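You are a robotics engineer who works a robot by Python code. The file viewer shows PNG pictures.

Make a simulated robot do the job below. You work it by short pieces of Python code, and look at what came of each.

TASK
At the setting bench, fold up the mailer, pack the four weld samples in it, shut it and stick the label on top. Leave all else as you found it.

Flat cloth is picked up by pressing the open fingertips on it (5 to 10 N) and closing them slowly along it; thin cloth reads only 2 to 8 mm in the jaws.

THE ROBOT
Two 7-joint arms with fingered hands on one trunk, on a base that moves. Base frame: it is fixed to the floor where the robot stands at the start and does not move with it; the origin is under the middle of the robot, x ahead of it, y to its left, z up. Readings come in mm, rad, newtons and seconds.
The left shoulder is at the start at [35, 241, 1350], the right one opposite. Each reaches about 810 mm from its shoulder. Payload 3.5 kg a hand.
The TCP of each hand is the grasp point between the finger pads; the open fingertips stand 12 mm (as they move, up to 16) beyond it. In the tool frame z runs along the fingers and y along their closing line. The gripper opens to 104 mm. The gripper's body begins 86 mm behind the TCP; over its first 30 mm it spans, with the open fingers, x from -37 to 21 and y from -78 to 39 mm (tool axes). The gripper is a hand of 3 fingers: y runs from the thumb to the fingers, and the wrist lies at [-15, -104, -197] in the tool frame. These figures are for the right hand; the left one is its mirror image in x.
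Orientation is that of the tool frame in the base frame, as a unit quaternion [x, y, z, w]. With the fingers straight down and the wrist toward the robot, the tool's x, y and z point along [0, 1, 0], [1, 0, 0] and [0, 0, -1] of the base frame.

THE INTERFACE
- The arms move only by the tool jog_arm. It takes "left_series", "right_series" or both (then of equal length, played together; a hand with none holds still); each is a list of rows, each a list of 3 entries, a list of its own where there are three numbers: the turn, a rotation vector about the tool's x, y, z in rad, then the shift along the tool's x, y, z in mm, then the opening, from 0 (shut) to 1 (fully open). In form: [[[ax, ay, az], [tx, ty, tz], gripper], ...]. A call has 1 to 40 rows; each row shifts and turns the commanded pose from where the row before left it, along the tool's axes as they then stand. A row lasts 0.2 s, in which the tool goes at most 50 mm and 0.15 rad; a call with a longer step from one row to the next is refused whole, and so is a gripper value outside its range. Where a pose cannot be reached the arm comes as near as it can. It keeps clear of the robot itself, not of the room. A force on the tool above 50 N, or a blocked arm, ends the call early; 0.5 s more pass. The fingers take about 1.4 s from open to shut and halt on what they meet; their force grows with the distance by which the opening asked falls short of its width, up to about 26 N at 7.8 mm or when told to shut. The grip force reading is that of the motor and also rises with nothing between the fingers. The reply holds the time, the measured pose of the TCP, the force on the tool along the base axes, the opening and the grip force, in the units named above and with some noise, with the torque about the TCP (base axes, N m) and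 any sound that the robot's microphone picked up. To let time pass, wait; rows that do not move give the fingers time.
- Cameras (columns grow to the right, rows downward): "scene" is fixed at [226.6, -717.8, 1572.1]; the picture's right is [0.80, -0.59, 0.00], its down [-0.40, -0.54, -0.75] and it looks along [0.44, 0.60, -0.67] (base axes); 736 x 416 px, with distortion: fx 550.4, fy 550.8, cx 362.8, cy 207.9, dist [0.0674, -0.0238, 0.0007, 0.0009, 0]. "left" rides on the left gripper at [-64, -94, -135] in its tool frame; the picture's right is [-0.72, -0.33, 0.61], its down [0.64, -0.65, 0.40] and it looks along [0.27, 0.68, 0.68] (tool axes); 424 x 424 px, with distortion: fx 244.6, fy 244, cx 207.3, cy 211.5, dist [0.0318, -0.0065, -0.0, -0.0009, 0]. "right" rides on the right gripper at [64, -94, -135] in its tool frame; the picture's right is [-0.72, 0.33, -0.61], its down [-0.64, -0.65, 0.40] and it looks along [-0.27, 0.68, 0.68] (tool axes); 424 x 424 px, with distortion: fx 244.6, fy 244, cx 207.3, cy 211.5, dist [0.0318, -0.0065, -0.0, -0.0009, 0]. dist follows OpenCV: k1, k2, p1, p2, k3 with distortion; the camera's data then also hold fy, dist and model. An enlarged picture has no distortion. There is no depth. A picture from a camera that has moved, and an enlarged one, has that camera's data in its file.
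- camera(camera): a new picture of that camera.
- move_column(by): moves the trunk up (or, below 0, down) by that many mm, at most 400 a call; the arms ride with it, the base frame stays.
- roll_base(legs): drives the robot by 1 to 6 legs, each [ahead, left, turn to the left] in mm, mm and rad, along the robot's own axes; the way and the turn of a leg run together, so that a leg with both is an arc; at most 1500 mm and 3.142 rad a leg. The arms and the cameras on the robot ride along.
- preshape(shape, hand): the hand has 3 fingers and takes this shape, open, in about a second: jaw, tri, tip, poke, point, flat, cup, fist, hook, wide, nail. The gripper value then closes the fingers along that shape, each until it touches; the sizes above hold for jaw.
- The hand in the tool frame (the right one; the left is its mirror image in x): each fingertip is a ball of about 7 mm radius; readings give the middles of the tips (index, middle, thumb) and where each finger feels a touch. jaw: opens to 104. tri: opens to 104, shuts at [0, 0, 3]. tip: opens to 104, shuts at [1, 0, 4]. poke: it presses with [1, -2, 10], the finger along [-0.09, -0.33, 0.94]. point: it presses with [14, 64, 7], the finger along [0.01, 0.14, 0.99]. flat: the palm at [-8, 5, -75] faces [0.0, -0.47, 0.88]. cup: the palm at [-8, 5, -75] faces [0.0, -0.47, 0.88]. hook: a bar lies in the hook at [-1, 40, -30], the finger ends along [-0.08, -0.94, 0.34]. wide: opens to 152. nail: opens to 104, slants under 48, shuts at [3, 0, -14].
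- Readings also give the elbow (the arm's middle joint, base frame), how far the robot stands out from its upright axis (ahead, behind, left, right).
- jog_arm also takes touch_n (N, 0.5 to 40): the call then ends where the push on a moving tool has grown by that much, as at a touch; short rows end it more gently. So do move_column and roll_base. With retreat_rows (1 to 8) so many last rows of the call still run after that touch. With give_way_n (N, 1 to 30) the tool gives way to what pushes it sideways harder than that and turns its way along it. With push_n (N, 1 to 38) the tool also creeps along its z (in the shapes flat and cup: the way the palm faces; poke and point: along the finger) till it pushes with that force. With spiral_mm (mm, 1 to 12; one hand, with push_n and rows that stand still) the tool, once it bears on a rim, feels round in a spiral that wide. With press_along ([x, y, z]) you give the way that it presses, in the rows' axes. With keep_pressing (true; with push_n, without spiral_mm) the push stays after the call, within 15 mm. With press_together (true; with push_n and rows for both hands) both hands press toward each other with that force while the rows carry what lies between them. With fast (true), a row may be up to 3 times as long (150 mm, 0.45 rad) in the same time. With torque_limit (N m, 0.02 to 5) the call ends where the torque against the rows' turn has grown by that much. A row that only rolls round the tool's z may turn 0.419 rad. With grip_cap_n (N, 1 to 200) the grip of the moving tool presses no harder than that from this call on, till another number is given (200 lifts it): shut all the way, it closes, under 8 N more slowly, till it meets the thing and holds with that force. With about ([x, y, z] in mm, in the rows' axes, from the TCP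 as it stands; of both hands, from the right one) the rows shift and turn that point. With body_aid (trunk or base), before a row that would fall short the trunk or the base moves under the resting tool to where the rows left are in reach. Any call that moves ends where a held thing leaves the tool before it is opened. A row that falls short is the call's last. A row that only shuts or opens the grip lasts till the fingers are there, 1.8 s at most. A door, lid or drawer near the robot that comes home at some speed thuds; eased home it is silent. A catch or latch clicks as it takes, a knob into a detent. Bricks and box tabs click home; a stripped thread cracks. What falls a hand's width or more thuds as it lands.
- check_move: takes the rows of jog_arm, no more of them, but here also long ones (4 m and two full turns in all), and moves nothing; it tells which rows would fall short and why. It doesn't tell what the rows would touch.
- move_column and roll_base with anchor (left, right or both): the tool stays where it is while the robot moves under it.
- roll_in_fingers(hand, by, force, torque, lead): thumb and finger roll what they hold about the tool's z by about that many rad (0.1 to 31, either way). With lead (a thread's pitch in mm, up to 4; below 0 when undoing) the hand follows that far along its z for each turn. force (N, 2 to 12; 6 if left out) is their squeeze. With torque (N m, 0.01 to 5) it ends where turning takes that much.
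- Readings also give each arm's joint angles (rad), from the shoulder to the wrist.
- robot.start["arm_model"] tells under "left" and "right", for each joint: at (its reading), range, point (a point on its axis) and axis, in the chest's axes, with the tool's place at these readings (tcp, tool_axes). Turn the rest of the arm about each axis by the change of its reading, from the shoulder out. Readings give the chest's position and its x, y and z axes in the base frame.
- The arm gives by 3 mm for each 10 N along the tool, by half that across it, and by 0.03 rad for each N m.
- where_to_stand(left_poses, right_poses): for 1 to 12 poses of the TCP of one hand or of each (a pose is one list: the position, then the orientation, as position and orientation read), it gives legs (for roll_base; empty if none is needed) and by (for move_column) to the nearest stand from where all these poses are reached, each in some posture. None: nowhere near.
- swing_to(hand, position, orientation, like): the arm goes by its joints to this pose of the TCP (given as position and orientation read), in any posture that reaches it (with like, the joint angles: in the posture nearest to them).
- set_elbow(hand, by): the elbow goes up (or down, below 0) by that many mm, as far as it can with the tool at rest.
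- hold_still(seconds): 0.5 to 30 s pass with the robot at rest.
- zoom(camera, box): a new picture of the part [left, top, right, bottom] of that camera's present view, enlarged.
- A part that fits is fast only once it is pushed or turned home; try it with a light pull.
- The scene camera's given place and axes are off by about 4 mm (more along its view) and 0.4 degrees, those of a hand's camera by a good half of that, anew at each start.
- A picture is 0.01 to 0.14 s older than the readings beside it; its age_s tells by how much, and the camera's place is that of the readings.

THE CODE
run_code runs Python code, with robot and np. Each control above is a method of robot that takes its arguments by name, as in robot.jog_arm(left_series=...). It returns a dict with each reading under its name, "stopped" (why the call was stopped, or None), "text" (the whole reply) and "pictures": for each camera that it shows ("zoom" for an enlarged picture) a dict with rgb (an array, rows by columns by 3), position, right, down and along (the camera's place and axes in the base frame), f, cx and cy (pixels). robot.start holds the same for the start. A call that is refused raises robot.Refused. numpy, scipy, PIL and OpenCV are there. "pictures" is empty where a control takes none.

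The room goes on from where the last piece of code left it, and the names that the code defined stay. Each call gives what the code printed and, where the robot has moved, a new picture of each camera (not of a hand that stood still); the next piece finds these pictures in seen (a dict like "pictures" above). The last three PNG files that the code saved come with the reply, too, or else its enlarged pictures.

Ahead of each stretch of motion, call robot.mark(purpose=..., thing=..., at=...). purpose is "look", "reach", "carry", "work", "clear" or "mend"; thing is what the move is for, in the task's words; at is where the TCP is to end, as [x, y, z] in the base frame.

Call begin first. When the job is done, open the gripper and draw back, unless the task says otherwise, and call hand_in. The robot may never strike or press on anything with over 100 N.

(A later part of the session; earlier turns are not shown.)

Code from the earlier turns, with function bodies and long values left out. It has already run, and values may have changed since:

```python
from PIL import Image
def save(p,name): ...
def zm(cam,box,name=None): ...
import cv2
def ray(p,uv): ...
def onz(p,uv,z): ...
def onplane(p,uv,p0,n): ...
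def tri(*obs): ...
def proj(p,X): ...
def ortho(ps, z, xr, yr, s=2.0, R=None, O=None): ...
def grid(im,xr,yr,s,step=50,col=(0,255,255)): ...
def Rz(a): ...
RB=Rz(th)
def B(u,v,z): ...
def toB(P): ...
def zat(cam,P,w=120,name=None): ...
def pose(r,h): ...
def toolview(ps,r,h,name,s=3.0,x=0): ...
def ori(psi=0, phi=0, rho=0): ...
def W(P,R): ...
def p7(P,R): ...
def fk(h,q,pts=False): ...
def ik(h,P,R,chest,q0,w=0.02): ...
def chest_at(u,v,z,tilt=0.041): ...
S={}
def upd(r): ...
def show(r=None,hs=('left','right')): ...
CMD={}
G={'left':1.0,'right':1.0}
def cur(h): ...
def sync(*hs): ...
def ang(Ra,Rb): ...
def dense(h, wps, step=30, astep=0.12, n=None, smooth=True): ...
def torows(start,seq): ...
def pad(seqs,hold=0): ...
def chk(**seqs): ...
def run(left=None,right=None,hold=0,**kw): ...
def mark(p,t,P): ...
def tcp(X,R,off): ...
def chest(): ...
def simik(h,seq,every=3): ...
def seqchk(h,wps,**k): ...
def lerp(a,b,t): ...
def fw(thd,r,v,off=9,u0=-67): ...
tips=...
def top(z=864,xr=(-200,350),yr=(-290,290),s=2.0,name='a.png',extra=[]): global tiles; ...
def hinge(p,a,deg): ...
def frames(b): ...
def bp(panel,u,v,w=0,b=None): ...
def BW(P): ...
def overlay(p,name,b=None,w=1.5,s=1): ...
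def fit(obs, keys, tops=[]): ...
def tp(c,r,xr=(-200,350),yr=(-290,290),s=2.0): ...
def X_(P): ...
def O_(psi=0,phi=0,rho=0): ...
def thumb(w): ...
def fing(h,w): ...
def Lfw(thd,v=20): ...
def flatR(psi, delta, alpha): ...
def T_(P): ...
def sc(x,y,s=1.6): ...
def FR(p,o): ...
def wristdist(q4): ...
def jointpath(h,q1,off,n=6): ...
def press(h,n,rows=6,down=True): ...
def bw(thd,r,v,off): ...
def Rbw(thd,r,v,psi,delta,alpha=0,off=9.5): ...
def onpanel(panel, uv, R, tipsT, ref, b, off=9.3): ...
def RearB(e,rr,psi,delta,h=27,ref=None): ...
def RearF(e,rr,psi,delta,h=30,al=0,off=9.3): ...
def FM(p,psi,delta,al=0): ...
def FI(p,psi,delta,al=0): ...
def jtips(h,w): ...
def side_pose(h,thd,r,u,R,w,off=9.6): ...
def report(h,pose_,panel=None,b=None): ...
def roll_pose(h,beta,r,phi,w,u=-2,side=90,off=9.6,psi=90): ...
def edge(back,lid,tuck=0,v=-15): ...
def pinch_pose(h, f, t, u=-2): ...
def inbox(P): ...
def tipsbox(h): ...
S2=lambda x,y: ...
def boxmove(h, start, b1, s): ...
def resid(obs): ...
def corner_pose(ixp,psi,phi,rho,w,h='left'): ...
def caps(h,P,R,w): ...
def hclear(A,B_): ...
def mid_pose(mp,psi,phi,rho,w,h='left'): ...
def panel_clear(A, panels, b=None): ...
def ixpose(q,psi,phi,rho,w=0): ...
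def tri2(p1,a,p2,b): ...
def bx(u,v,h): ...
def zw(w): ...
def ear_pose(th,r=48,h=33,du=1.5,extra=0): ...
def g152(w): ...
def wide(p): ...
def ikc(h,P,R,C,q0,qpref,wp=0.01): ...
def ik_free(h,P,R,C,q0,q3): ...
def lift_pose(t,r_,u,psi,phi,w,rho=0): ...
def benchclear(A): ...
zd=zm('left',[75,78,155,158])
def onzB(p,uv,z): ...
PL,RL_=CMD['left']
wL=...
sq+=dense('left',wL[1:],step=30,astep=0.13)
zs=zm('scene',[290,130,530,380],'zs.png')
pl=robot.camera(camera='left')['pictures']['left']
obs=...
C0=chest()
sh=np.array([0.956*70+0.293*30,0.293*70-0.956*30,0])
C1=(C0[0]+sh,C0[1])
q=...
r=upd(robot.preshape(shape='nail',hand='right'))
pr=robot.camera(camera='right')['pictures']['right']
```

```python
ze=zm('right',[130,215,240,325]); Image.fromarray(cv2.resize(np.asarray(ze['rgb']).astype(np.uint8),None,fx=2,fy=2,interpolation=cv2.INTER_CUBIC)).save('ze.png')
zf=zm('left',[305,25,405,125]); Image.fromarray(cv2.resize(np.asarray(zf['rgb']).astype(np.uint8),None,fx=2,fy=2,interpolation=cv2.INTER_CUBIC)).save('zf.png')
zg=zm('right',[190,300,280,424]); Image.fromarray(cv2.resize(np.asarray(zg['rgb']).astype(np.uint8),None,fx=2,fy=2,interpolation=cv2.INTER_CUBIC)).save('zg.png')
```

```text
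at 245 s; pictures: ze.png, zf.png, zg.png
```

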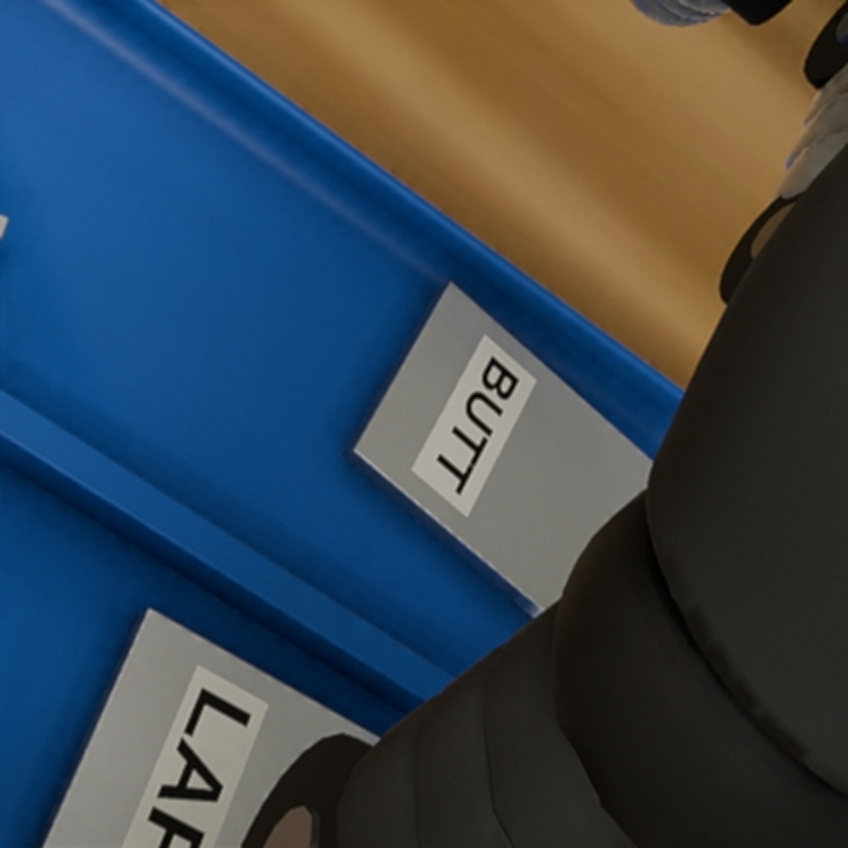

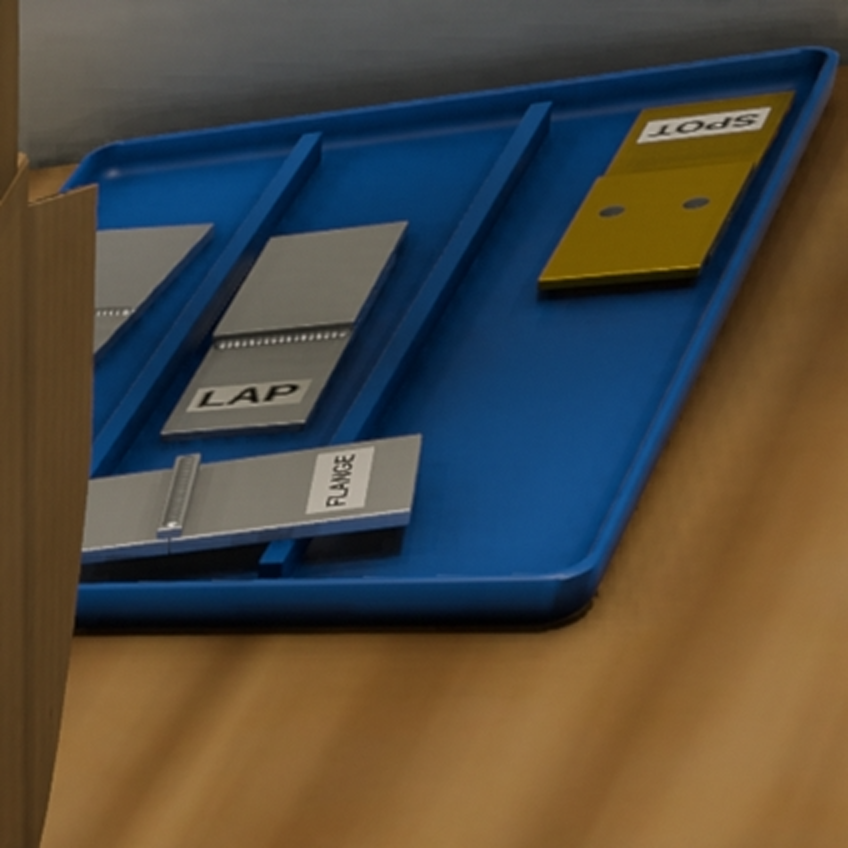

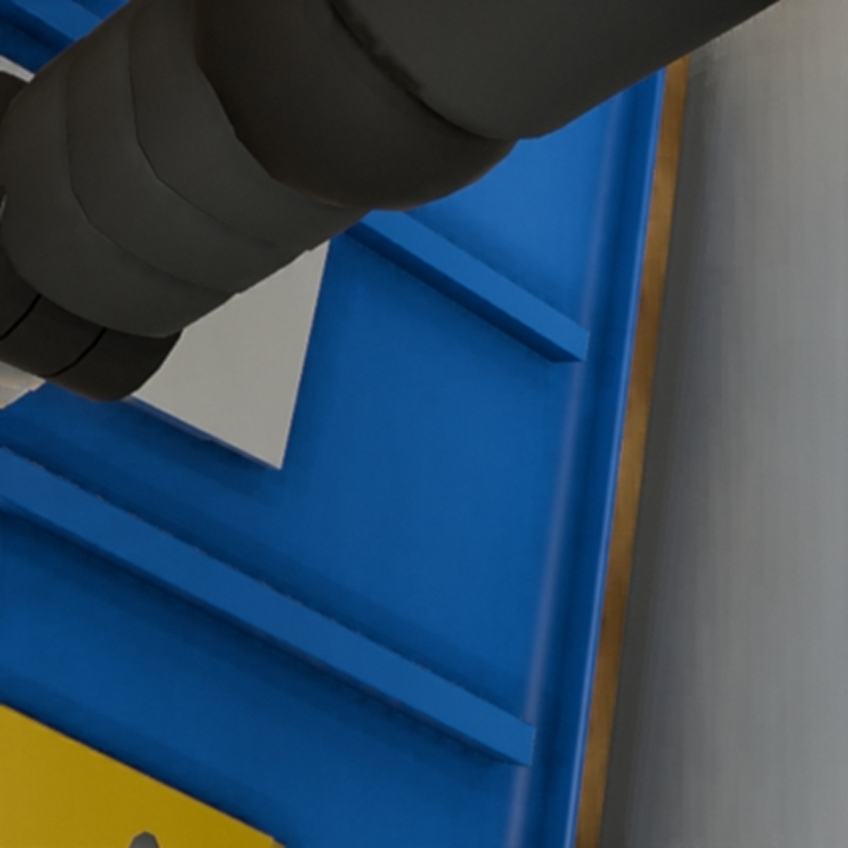

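```python
for n,p,a,b in [('LAP left far',ze,(149,608),(162,434)),('LAP right near',zg,(282,467),(407,221)),('LAP right far',zg,(331,240),(270,236)),('div2 R far',zg,(588,333),(303,133)),('div2 R near',zg,(586,358),(321,133)),('div1 R far',zg,(535,727),(531,103)),('div1 R near',zg,(530,765),(551,102))]:
    P,e=tri2(p,S2(*a),zf,S2(*b)); print(n,P,round(e,1))
for n,a,b in [('BUTT left near',(353,451),(209,775))]:
    P,e=tri2(ze,S2(*a),zd,S2(*b)); print(n,P,round(e,1))
for n,uv,z in [('BUTT left far',(452,282),868),('BUTT left near',(353,451),868),('BUTT near edge',(538,608),868),('BUTT far edge',(650,459),868),('rim out',(160,0),875),('rim out',(683,388),875),('rim in',(125,0),875),('rim in',(670,415),875),('fillet',(50,0),865),('fillet',(440,285),865),('div2 far top',(0,391),874.5),('div2 far top',(455,680),874.5),('div2 near top',(0,433),874.5),('div2 near top',(428,700),874.5),('LAP far edge',(380,737),868)]:
    print(n,onzB(ze,S2(*uv),z))
for n,uv,z in [('BUTT right near',(213,225),868),('BUTT weld near',(133,313),868),('LAP left near',(305,423),868),('LAP step near',(355,322),872),('LAP step far',(212,336),872),('SPOT left far',(539,281),872),('SPOT left near',(700,268),872),('SPOT step far',(600,176),872),('SPOT step near',(757,162),872),('SPOT right far',(641,109),868),('SPOT right near',(793,93),868),('rim front in',(812,75),875),('rim front out',(838,60),875),('rim front out',(600,575),875),('rim front in',(578,570),875)]:
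    print(n,onzB(zf,S2(*uv),z))
for n,uv,z in [('BUTT right near',(255,555),868),('BUTT right far',(170,652),868),('BUTT weld near',(229,662),868),('BUTT weld far',(148,752),868)]: print('zd',n,onzB(zd,S2(*uv),z))
for n,uv,z in [('div1 far',(0,447),874.5),('div1 near',(0,497),874.5),('SPOT far',(0,706),872),('SPOT far',(272,840),872)]: print('zg',n,onzB(zg,S2(*uv),z))
```

```text
LAP left far [ 124.3 -350.1  870.5] 1.6
LAP right near [  87.4 -456.   876.1] 1.1
LAP right far [ 124.  -456.   876.2] 2.9
div2 R far [ 131.1 -516.5  880.7] 2.6
div2 R near [ 126.7 -517.9  879.5] 1.5
div1 R far [  68.7 -514.5  881. ] 0.6
div1 R near [  63.7 -515.3  880.2] 0.4
BUTT left near [ 164.5 -371.4  868.6] 4.3
BUTT left far [ 199.9 -377.6  868. ]
BUTT left near [ 162.5 -371.9  868. ]
BUTT near edge [ 156.4 -414.   868. ]
BUTT far edge [ 192.6 -427.5  868. ]
rim out [ 208.4 -306.7  875. ]
rim out [ 204.7 -425.7  875. ]
rim in [ 204.4 -301.7  875. ]
rim in [ 198.2 -424.5  875. ]
fillet [ 202.9 -293.   865. ]
fillet [ 200. -377.  865.]
div2 far top [ 137.9 -314.9  874.5]
div2 far top [ 135.8 -399.5  874.5]
div2 near top [ 132.7 -317.8  874.5]
div2 near top [ 130.9 -396.1  874.5]
LAP far edge [ 124.8 -393.8  868. ]
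BUTT right near [ 151.1 -489.5  868. ]
BUTT weld near [ 158.6 -433.6  868. ]
LAP left near [  88.9 -356.   868. ]
LAP step near [  88.7 -404.5  872. ]
LAP step far [ 127.2 -404.3  872. ]
SPOT left far [  45.8 -418.4  872. ]
SPOT left near [   8.  -416.4  872. ]
SPOT step far [  43.4 -480.4  872. ]
SPOT step near [   5.2 -477.   872. ]
SPOT right far [  42.5 -533.   868. ]
SPOT right near [   4.4 -529.6  868. ]
rim front in [   0.1 -521.9  875. ]
rim front out [  -4.8 -529.7  875. ]
rim front out [   0.6 -259.5  875. ]
rim front in [   5.6 -262.   875. ]
zd BUTT right near [ 154.2 -486.   868. ]
zd BUTT right far [ 191.9 -490.3  868. ]
zd BUTT weld near [ 163.3 -432.3  868. ]
zd BUTT weld far [ 197.5 -437.   868. ]
zg div1 far [  72.6 -405.4  874.5]
zg div1 near [  66.9 -408.   874.5]
zg SPOT far [  44.6 -419.5  872. ]
zg SPOT far [  42.3 -472.3  872. ]
at 245 s; pictures: none, as the robot has not moved
```

```python
sync('right')
tg=(np.array([135,-385,925.]),ori(-8,0,0),42)
mark('reach','weld sample BUTT',tg[0])
r=run(right=dense('right',[tg],n=6),hold=2); show(hs=('right',)); print(r['right_fingertips'])
zp=zat('left',BW(np.array([135,-385,945.]))[0],w=70); Image.fromarray(cv2.resize(np.asarray(zp['rgb']).astype(np.uint8),None,fx=2,fy=2,interpolation=cv2.INTER_CUBIC)).save('zp.png')
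zq=zm('right',[140,170,320,350]); Image.fromarray(cv2.resize(np.asarray(zq['rgb']).astype(np.uint8),None,fx=2,fy=2,interpolation=cv2.INTER_CUBIC)).save('zq.png')
```

```text
t 247.6 stopped: None
right P [ 132.7 -385.4  924.5] z [-0. -0. -1.] y [ 0.99 -0.14 -0.  ] F [-0.3 -0.   0.2] T [ 0.    0.   -0.03] w 40.7 g 0.0
   elbow [-246.6 -417.  1095.2] q [ 0.55  0.98 -0.36  1.55  0.8  -1.1   0.39]
   > left_mean force: [0.43, 0.24, -0.04]
   > right_mean force: [0.08, 0.06, 0.04]
   > right joints allow a turn about the tool's z of: [2.094, -1.396]
[[0.4, 26.8, -14.1], [-9.1, -3.7, -46.6], [0.6, -27.7, -14.5]]
at 248 s; pictures: scene, right, zp.png, zq.png
```

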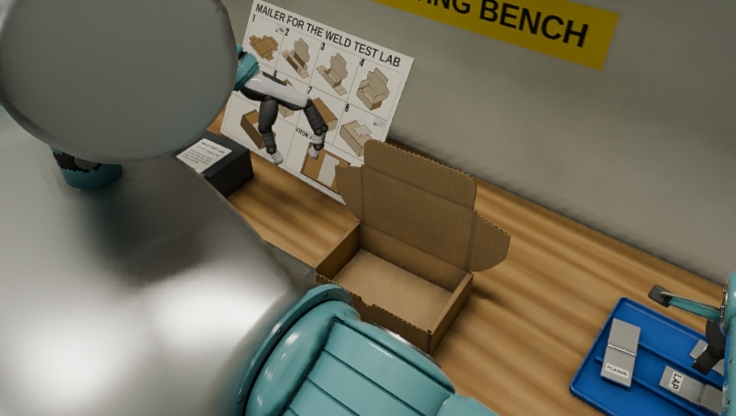

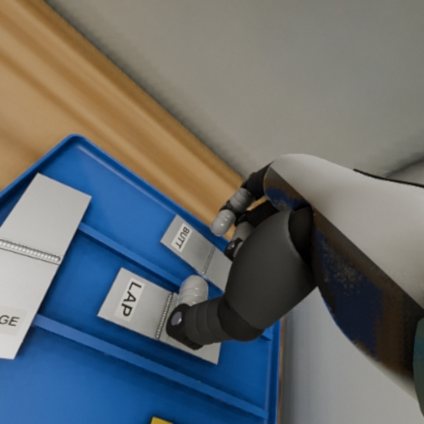

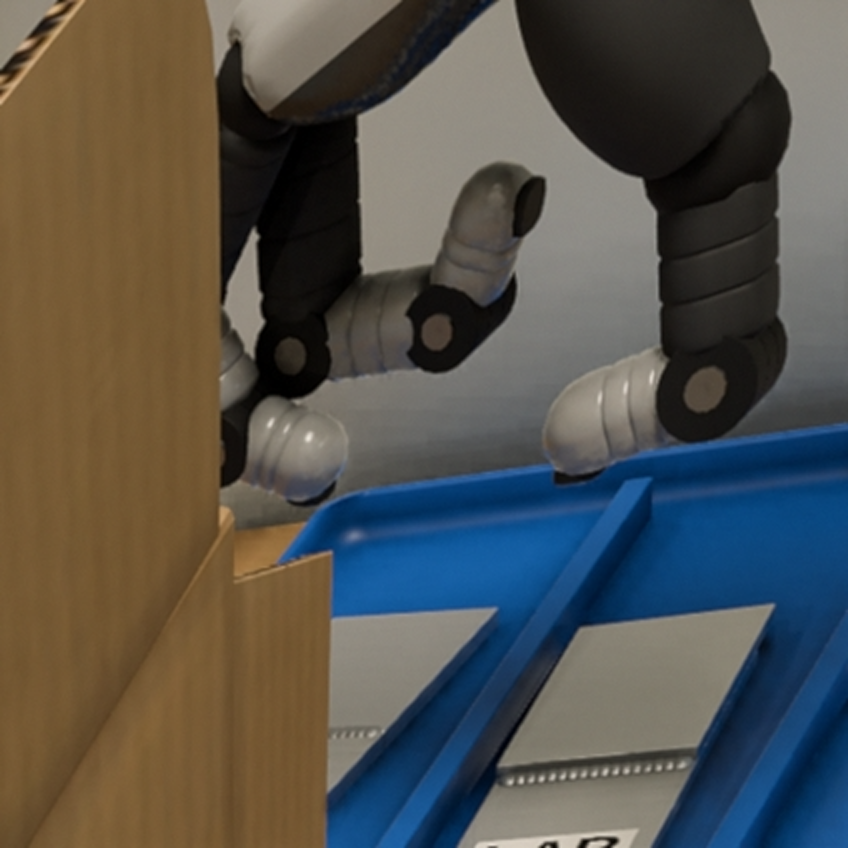

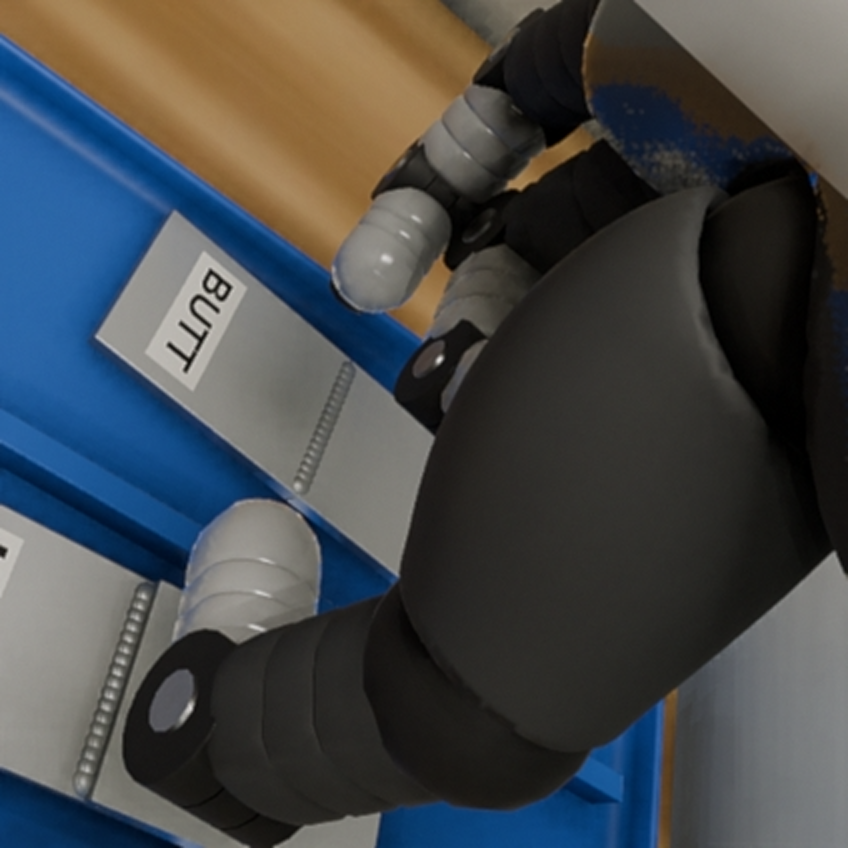

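```python
def big(p,name,k=2): Image.fromarray(cv2.resize(np.asarray(p['rgb']).astype(np.uint8),None,fx=k,fy=k,interpolation=cv2.INTER_CUBIC)).save(name)
za=zat('left',BW(np.array([80,-440,872.]))[0],w=52); big(za,'za.png',2.4)
zb=zat('left',BW(np.array([70,-295,872.]))[0],w=60); big(zb,'zb.png',2.4)
zc=zat('scene',BW(np.array([90,-345,872.]))[0],w=110); big(zc,'zc.png',2)
```

```text
at 248 s; pictures: za.png, zb.png, zc.png
```

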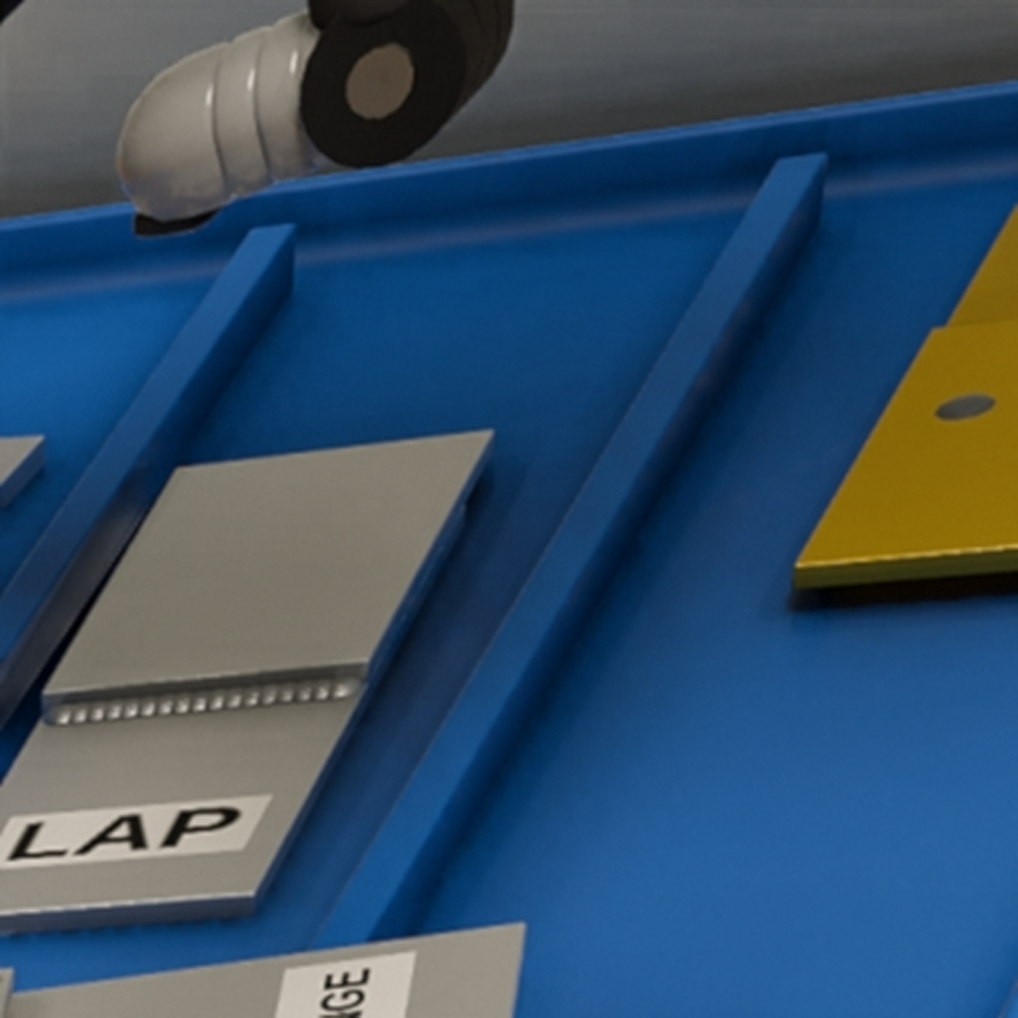

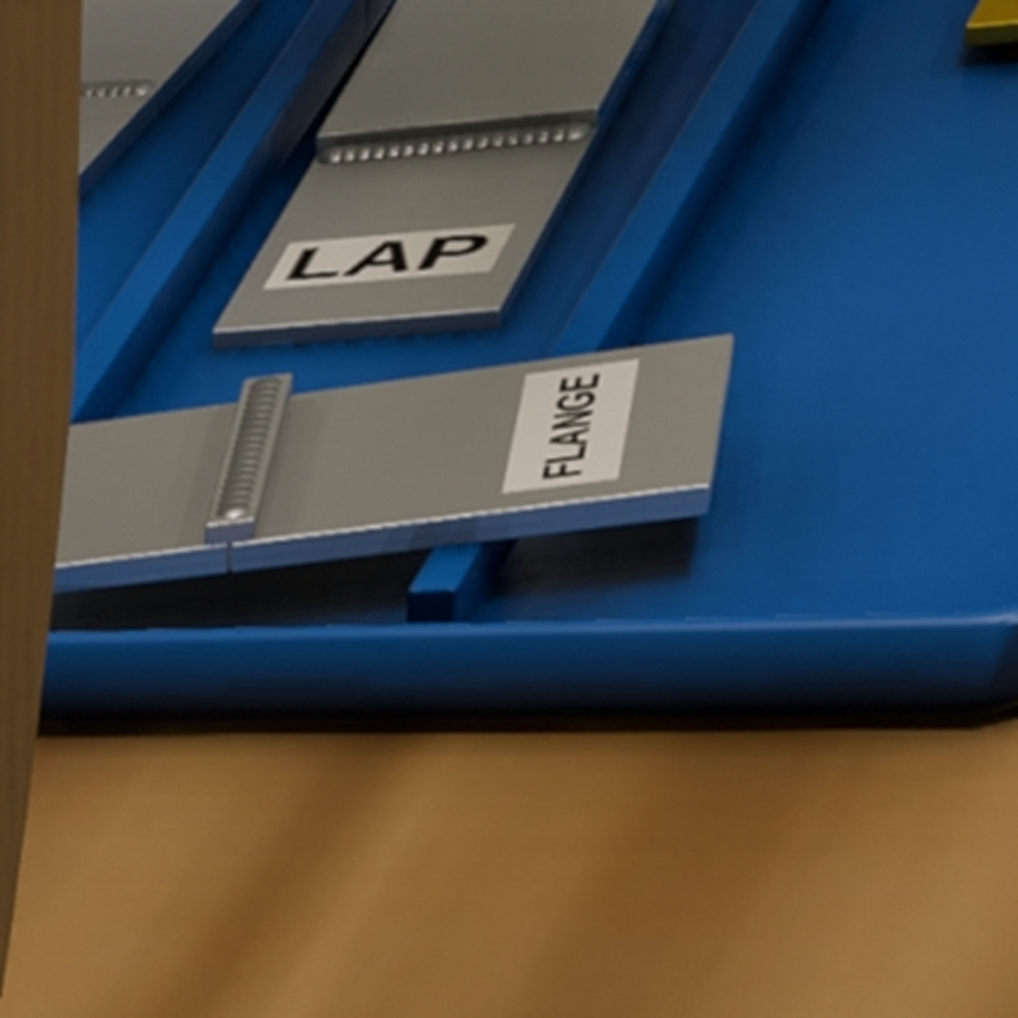

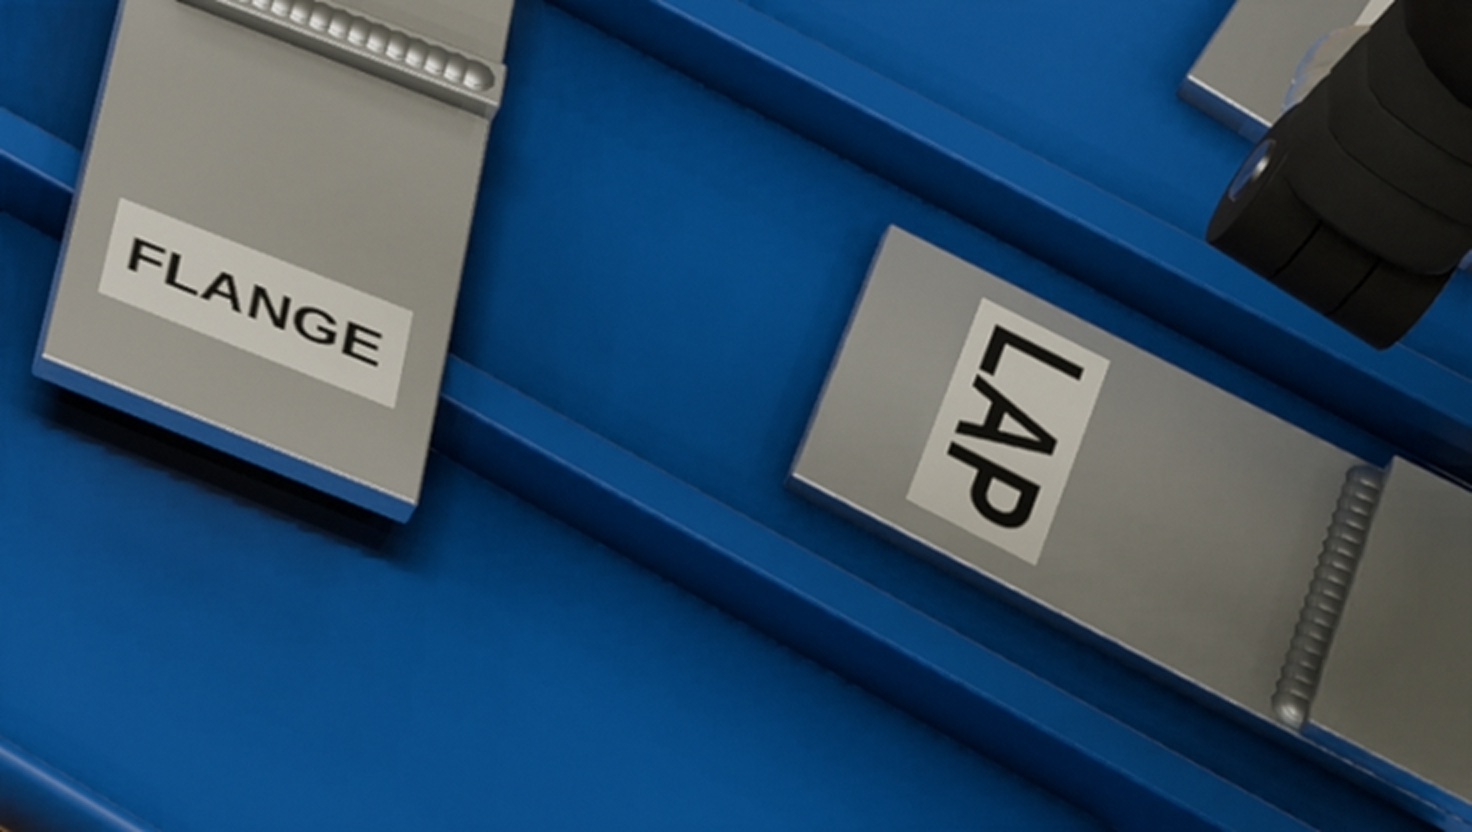

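```python
def vh(p,top,bot,z,k):
    T=onzB(p,sc(*top,k),z); o,d=ray(p,sc(*bot,k)); o=toB(o); d=RB.T@d
    t=((T-o)[:2]@d[:2])/(d[:2]@d[:2]); return T,round(float(T[2]-(o+t*d)[2]),1)
print('div2 end',vh(za,(296,226),(293,297),874,2.4)); print('div1 end',vh(za,(827,154),(820,218),874,2.4))
print('LAP lower',vh(za,(254,894),(252,914),868,2.4)); print('SPOT upper',vh(za,(796,566),(794,589),872,2.4)); print('BUTT',vh(za,(45,436),(44,463),868,2.4))
print('FLANGE',vh(zb,(709,484),(706,515),878,2.4)); print('FLANGE ridge',vh(zb,(206,522),(205,543),882,2.4)); print('LAP lower',vh(zb,(501,309),(499,327),868,2.4))
print('scene FLANGE',vh(zc,(417,503),(409,523),878,2)); print('scene LAP',vh(zc,(791,473),(787,487),868,2)); print('scene BUTT',vh(zc,(1186,77),(1179,97),868,2)); print('scene div1',vh(zc,(700,540),(684,578),874,2))
print('rim',vh(zb,(700,625),(694,715),875,2.4))
```

```text
div2 end (array([ 130.3, -532.4,  874. ]), 9.1)
div1 end (array([  65.9, -531.2,  874. ]), 7.7)
LAP lower (array([  89.1, -356.3,  868. ]), 2.4)
SPOT upper (array([  45.8, -418.6,  872. ]), 2.6)
BUTT (array([ 150.9, -489.9,  868. ]), 3.5)
FLANGE (array([  47.3, -287.7,  878. ]), 4.0)
FLANGE ridge (array([ 104.3, -276.9,  882. ]), 2.8)
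LAP lower (array([  88.9, -356.6,  868. ]), 2.5)
scene FLANGE (array([  54.3, -320.4,  878. ]), 3.6)
scene LAP (array([  89.6, -351.2,  868. ]), 2.3)
scene BUTT (array([ 166.2, -371.6,  868. ]), 3.3)
scene div1 (array([  70.9, -345.4,  874. ]), 6.7)
rim (array([  41.5, -260. ,  875. ]), 11.8)
at 248 s; pictures: none, as the robot has not moved
```

```python
r=upd(robot.preshape(shape='jaw',hand='right')); G['right']=1.0
sync('right'); P,R=CMD['right']
mark('reach','weld sample BUTT',P+[10,-8,-5])
r=run(right=[(P+np.array([10,-8,-5])*k/6,R,max(27,104-16*k)/104) for k in range(1,7)],hold=3); show(hs=('right',)); print(r['right_fingertips'])
zp=zat('left',BW(cur('right')[0]+[0,0,12])[0],w=44); big(zp,'zp.png',2.4)
print(proj(zp,BW(tips('right')))*2.4)
zq=zm('right',[170,190,290,310]); big(zq,'zq.png',2.2)
```

```text
t 250.5 stopped: None
right P [ 144.7 -392.8  919.7] z [ 0. -0. -1.] y [ 0.99 -0.14  0.  ] F [0.2 0.4 0.6] T [-0.02 -0.   -0.03] w 26.2 g 0.0
   elbow [-241.7 -413.9 1093.7] q [ 0.59  0.95 -0.38  1.48  0.81 -1.09  0.34]
   > left_mean force: [-0.1, -0.04, 0.04]
   > right_mean force: [0.3, -0.11, 0.14]
   > right joints allow a turn about the tool's z of: [2.094, -1.222]
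[[5.9, 20.9, 3.7], [-11.3, 20.1, 3.7], [-0.2, -22.4, 2.8]]
[[290.3 730.7]
 [373.6 652. ]
 [728.8 664.4]]
at 251 s; pictures: scene, right, zp.png, zq.png
```

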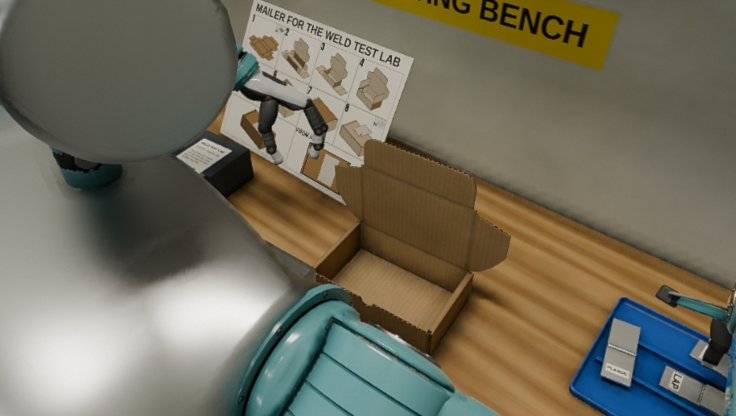

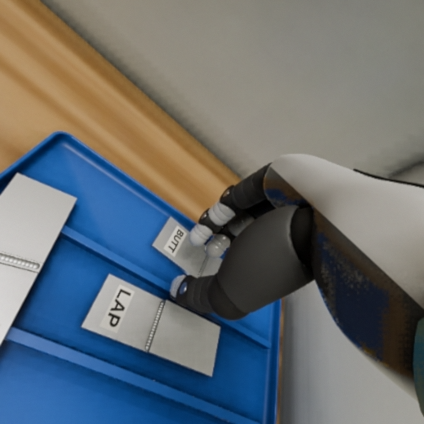

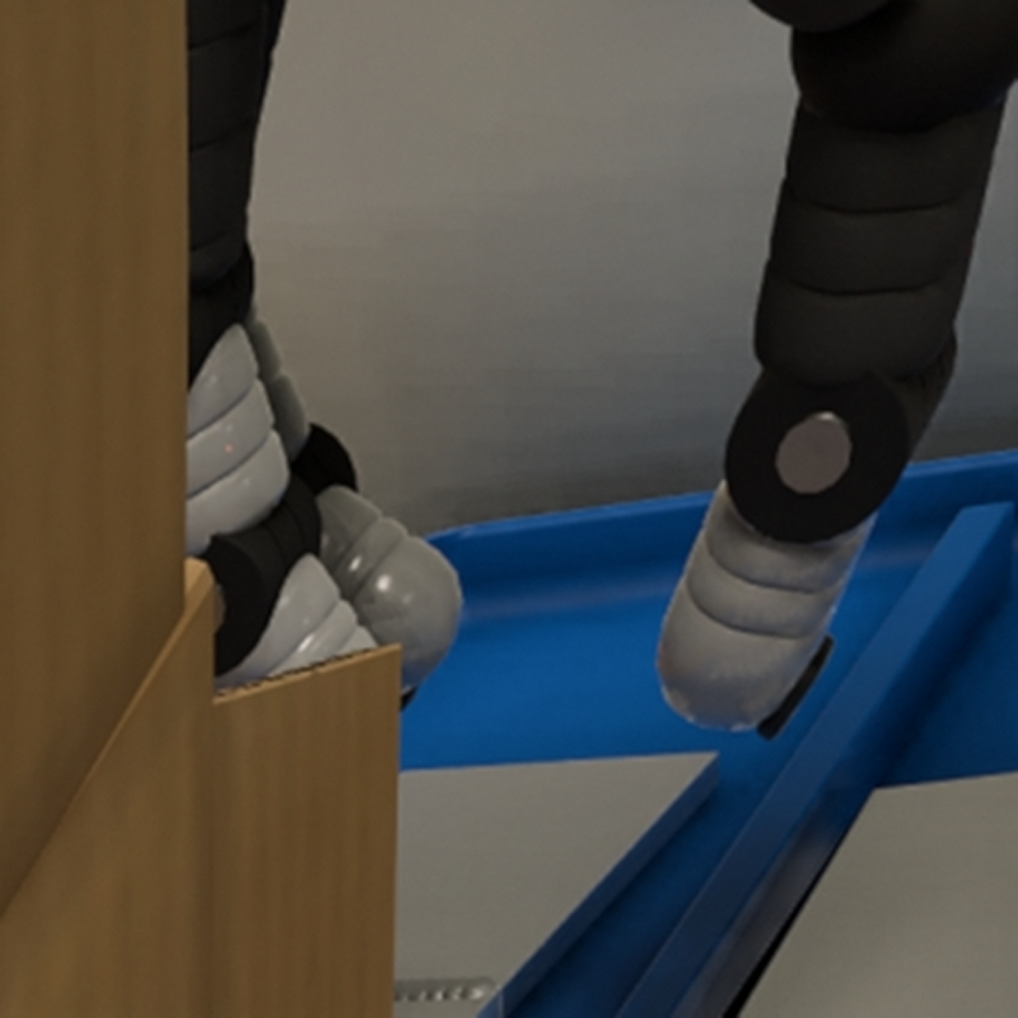

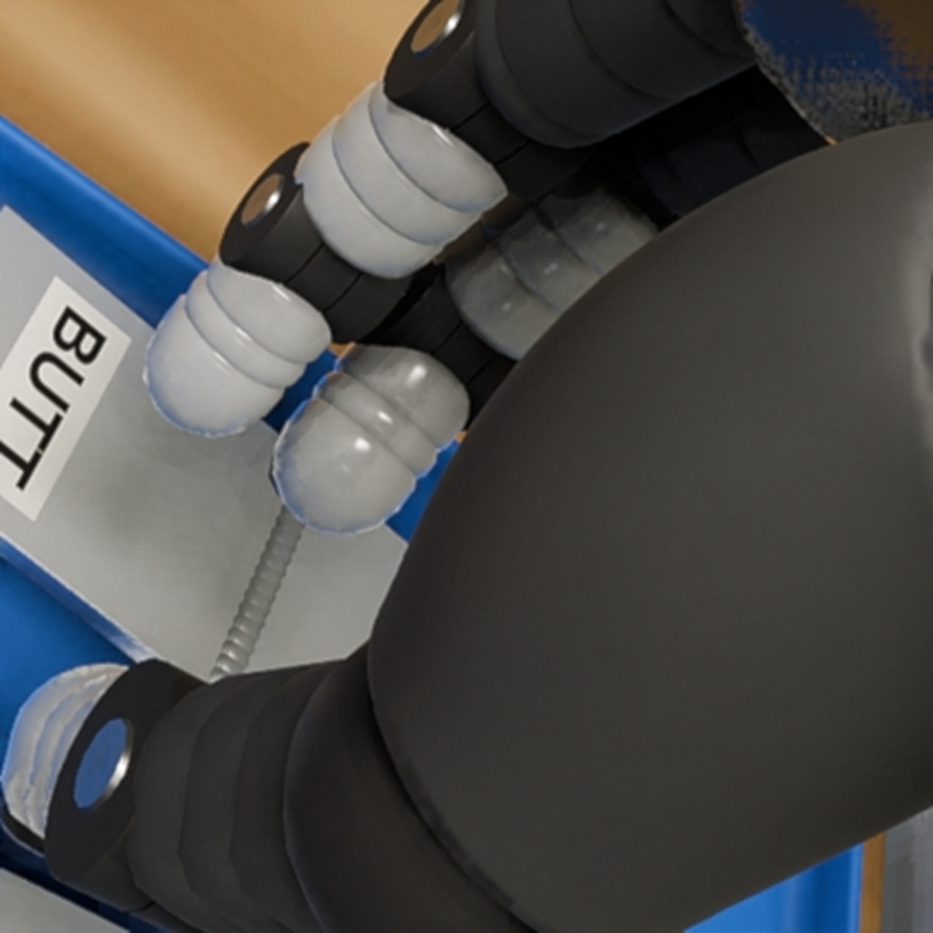

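```python
for n,uv in [('BUTT left far',(5,206)),('edge near',(137,652)),('edge far',(410,540)),('weld near',(228,680))]: print(n,onzB(zq,sc(*uv,2.2),867))
sync('right'); Rb=ori(-8,0,0)
wps=[(np.array([171,-428,892.]),Rb,14),(np.array([173,-430,883.]),Rb,12)]
mark('reach','weld sample BUTT',[173,-430,878])
r=run(right=dense('right',wps,step=14))
sync('right'); P=np.array([173,-430,883.])
r=run(right=[(P+[0,0,-1.5*k],Rb,12/104) for k in range(0,10)],touch_n=3); G['right']=12/104; show(hs=('right',)); print(tips('right'))
zq=zm('right',[140,160,320,340]); big(zq,'zq.png',2.2)
```

```text
BUTT left far [ 202.6 -379.6  867. ]
edge near [ 158.1 -416.4  867. ]
edge far [ 193.1 -452.1  867. ]
weld near [ 160.9 -429.6  867. ]
STOPPED stopped in row 6 (right hand): the force on the tool changed by as much as was asked; the commanded pose now lies on the row's line, as far along as the tool got
t 253.7 stopped: stopped in row 6 (right hand): the force on the tool changed by as much as was asked; the commanded pose now lies on the row's line, as far along as the tool got
right P [ 174.6 -429.9  878.7] z [ 0.  0. -1.] y [ 0.99 -0.14  0.  ] F [-0.1 -0.2 -0.1] T [ 0.03 -0.01  0.  ] w 11.2 g 0.0
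   elbow [-208.1 -389.2 1089. ] q [ 0.72  0.84 -0.41  1.11  0.85 -0.95  0.09]
   > right_touch: [[9.8, 13.3, 12.4], -, -]
   > right joints allow a turn about the tool's z of: [1.571, -0.698]
   > stopped in row 6 (right hand): the force on the tool changed by as much as was asked; the commanded pose now lies on the row's line, as far along as the tool got
[[ 188.8 -426.1  874.3]
 [ 186.  -442.8  874.5]
 [ 160.7 -428.7  875.9]]
at 254 s; pictures: scene, right, zq.png
```

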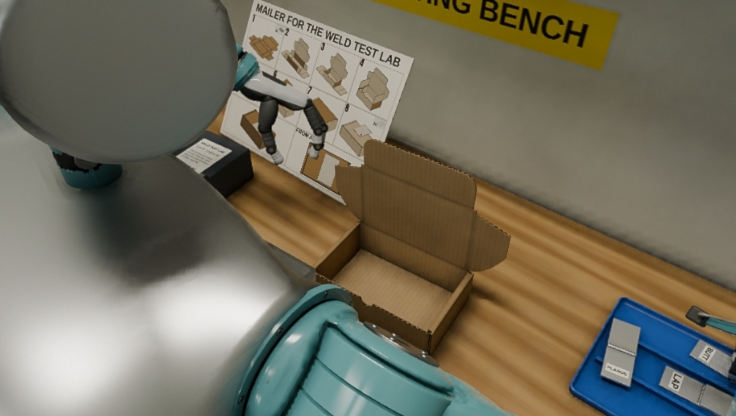

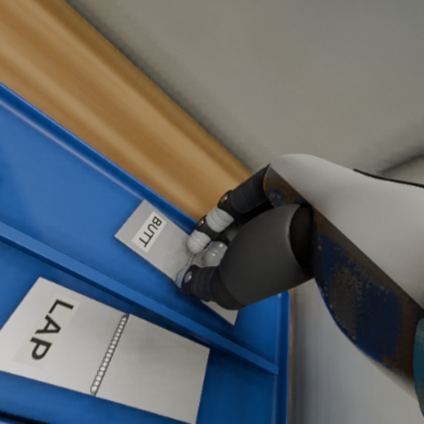

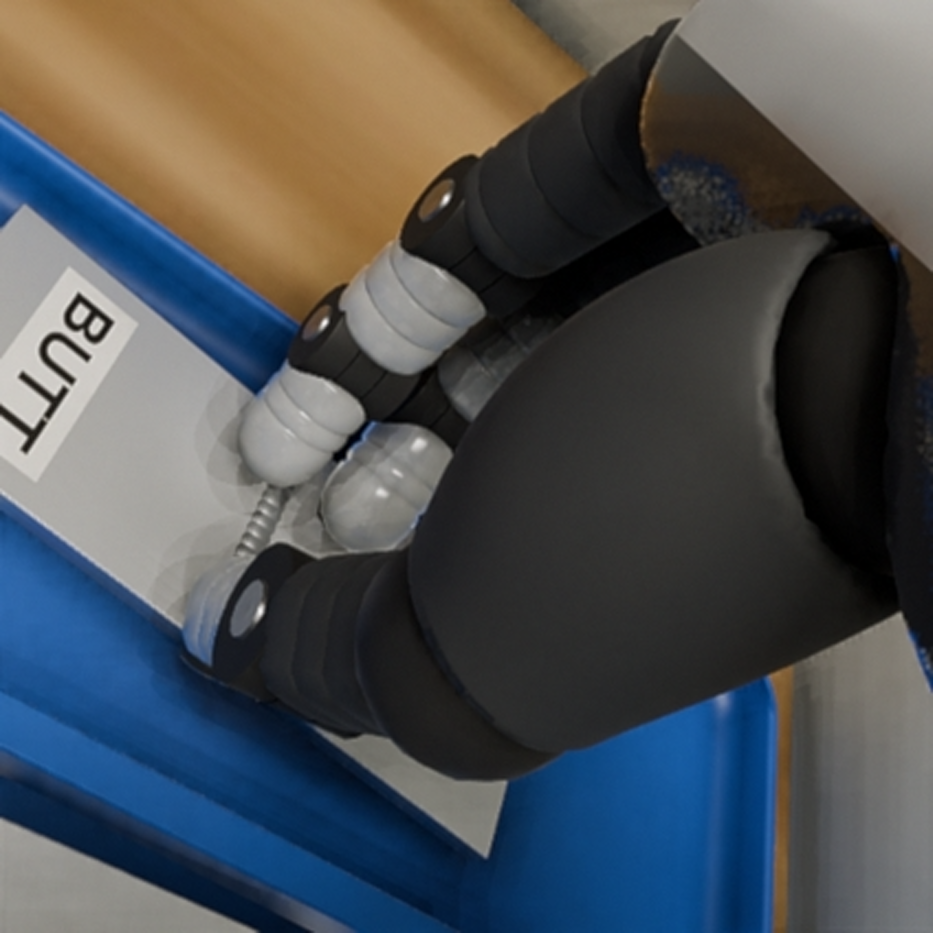

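```python
sync('right'); P,R=CMD['right']
def plate_pts(p,k,pts,z): return [np.round(onzB(p,sc(*uv,k),z)[:2],1).tolist() for uv in pts]
print(plate_pts(zq,2.2,[(24,206),(0,492),(487,856),(250,392)],866.3))
P1=P+[0,0,-3.5]; P2=P1+[-11,0,0]; R2=ori(-3,0,0)
sq=[(P1,R,G['right'])]*2+dense('right',[(P1,R,None),(P2,R2,None)],n=6)[1:]
CMD['right']=(P1,R); sq=[(P1,R,G['right'])]*2+dense('right',[(P2,R2,None)],n=5); CMD['right']=(P,R)
mark('work','weld sample BUTT',P2)
r=run(right=sq,hold=1); show(hs=('right',))
zq=zm('right',[140,160,320,340]); big(zq,'zq.png',2.2)
```

```text
[[202.7, -379.8], [162.4, -394.4], [149.7, -483.8], [196.7, -423.2]]
t 255.6 stopped: None
right P [ 165.1 -429.6  880.2] z [ 0.01  0.   -1.  ] y [ 1.   -0.05  0.01] F [0.9 0.4 6.7] T [ 0.05 -0.1  -0.04] w 11.9 g 0.1
   elbow [-217.7 -395.5 1089.1] q [ 0.68  0.87 -0.4   1.13  0.95 -0.93 -0.03]
   > right_touch: [[8.5, 13.3, 12.2], -, -]
   > right joints allow a turn about the tool's z of: [1.745, -0.698]
at 256 s; pictures: scene, right, zq.png
```

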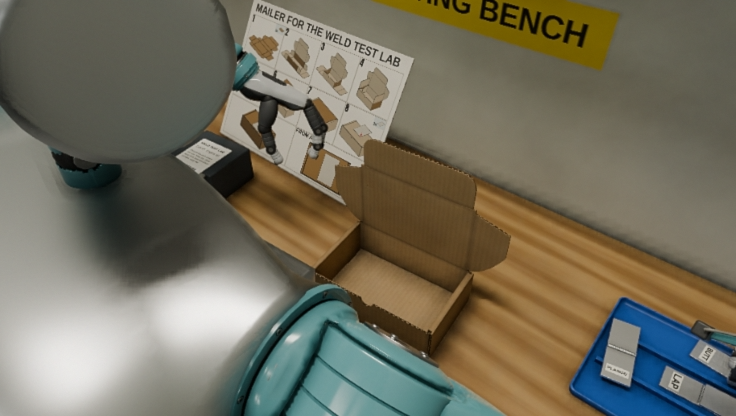

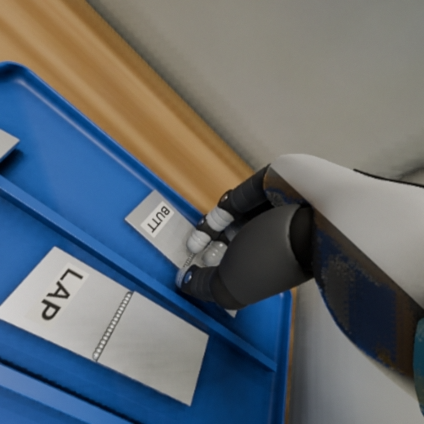

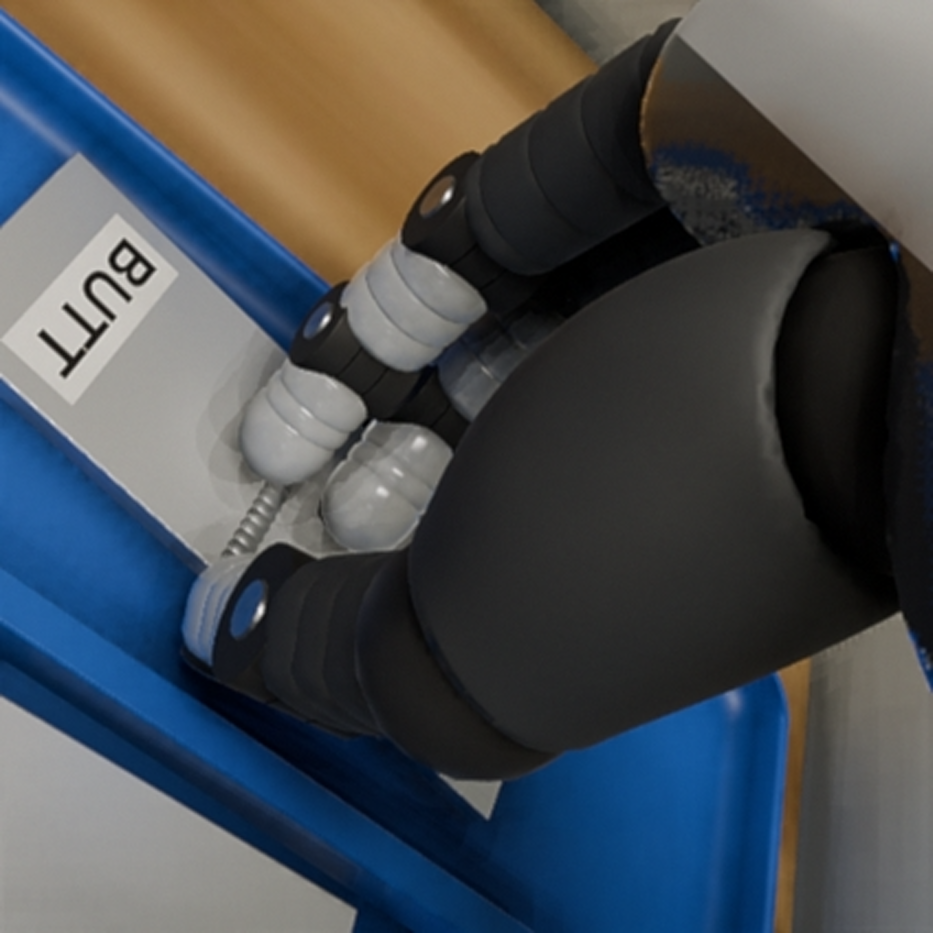

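```python
T=tips('right'); print(T); print(proj(zq,BW(T))*2.2)
P,R=cur('right'); nail=P+R@np.array([8.5,13.3,12.2]); print('nail',nail,proj(zq,BW(nail))*2.2)
print('plate',plate_pts(zq,2.2,[(80,154),(293,355),(0,383),(205,567),(488,819)],866.3))
print('rim in top',plate_pts(zq,2.2,[(0,45),(310,300)],871.5),'rim out',plate_pts(zq,2.2,[(0,8),(330,283)],871.5))
print('rail far top',plate_pts(zq,2.2,[(0,570),(530,932)],870.8),'near top',plate_pts(zq,2.2,[(0,640),(455,932)],870.8))
z2=zm('right',[150,170,230,250]); big(z2,'z2.png',2.2)
```

```text
[[ 178.9 -424.6  875.9]
 [ 177.6 -441.5  876. ]
 [ 151.2 -429.7  877.3]]
[[286.6 417.2]
 [370.7 488.8]
 [254.4 598.8]]
nail [ 178.9 -421.8  868.1] [[241.5 423.8]]
plate [[202.4, -380.5], [196.9, -425.6], [162.3, -388.7], [157.2, -426.1], [149.6, -483.6]]
rim in top [[204.8, -361.7], [203.7, -422.3]] rim out [[210.6, -358.4], [209.3, -424.4]]
rail far top [[138.8, -399.9], [136.6, -491.5]] near top [[131.7, -403.9], [131.0, -478.6]]
at 256 s; pictures: z2.png
```

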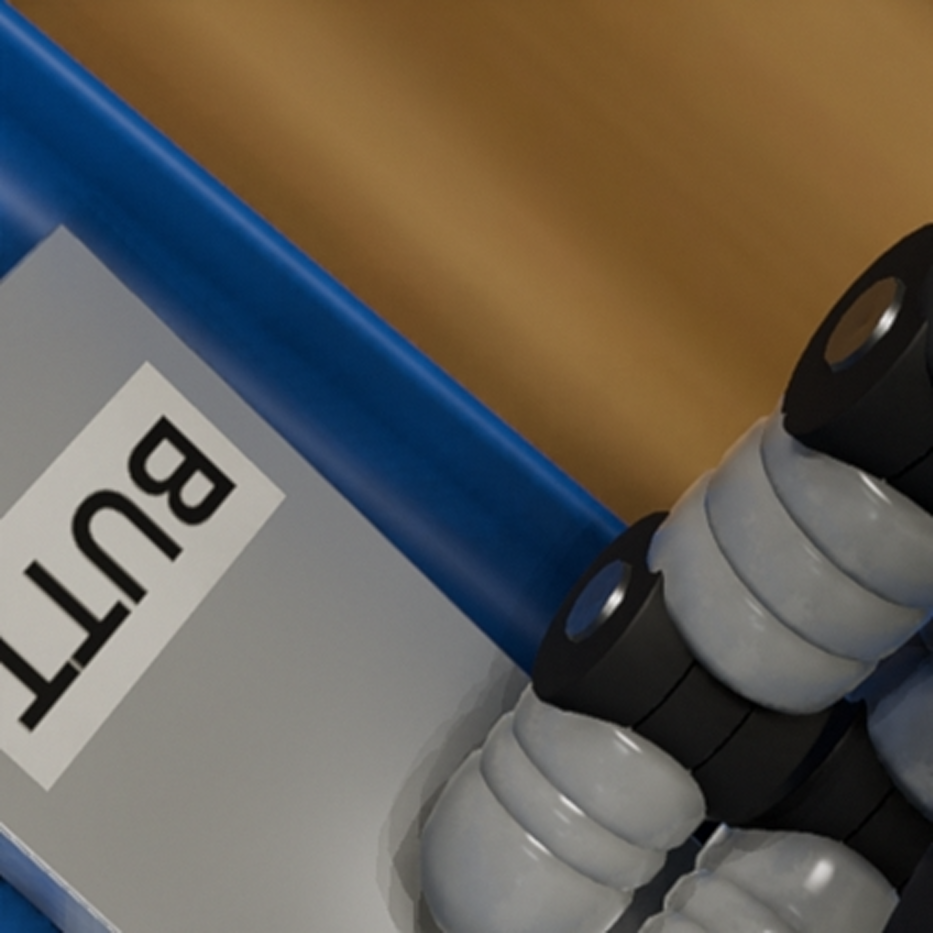

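```python
P,R=CMD['right']; Rb=ori(-7.3,0,0)
wps=[(np.array([167,-432,884.]),ori(-4,0,0),20),(np.array([173,-443,886.]),Rb,30),(np.array([174,-444,882.]),Rb,30)]
sq=dense('right',wps,n=5)+[(np.array([174,-444,882.-1.8*k]),Rb,30/104) for k in range(1,7)]
mark('reach','weld sample BUTT',sq[-1][0])
r=run(right=sq,hold=1); show(hs=('right',)); print(tips('right'))
P,R=cur('right'); print([None if t is None or isinstance(t,str) else P+R@np.array(t) for t in r.get('right_touch',[])])
zq=zm('right',[140,160,320,340]); big(zq,'zq.png',2.2)
```

```text
t 258.3 stopped: None
right P [ 175.4 -443.7  877.9] z [ 0.01 -0.   -1.  ] y [ 0.99 -0.12  0.01] F [-1.  -1.1  8. ] T [-0.09 -0.16 -0.04] w 30.3 g 0.1
   elbow [-204.1 -385.8 1092.4] q [ 0.74  0.83 -0.4   1.04  0.9  -0.92 -0.01]
   > right_touch: [-, [-11.1, 25.4, 6.8], [0.9, -19.8, 8.7]]
   > right joints allow a turn about the tool's z of: [1.571, -0.524]
[[ 198.2 -440.5  873.7]
 [ 195.1 -457.1  875.6]
 [ 152.9 -441.5  874.8]]
[None, array([ 199.3, -457.9,  871.3]), array([ 155.9, -440.4,  869.1])]
at 258 s; pictures: scene, right, zq.png
```

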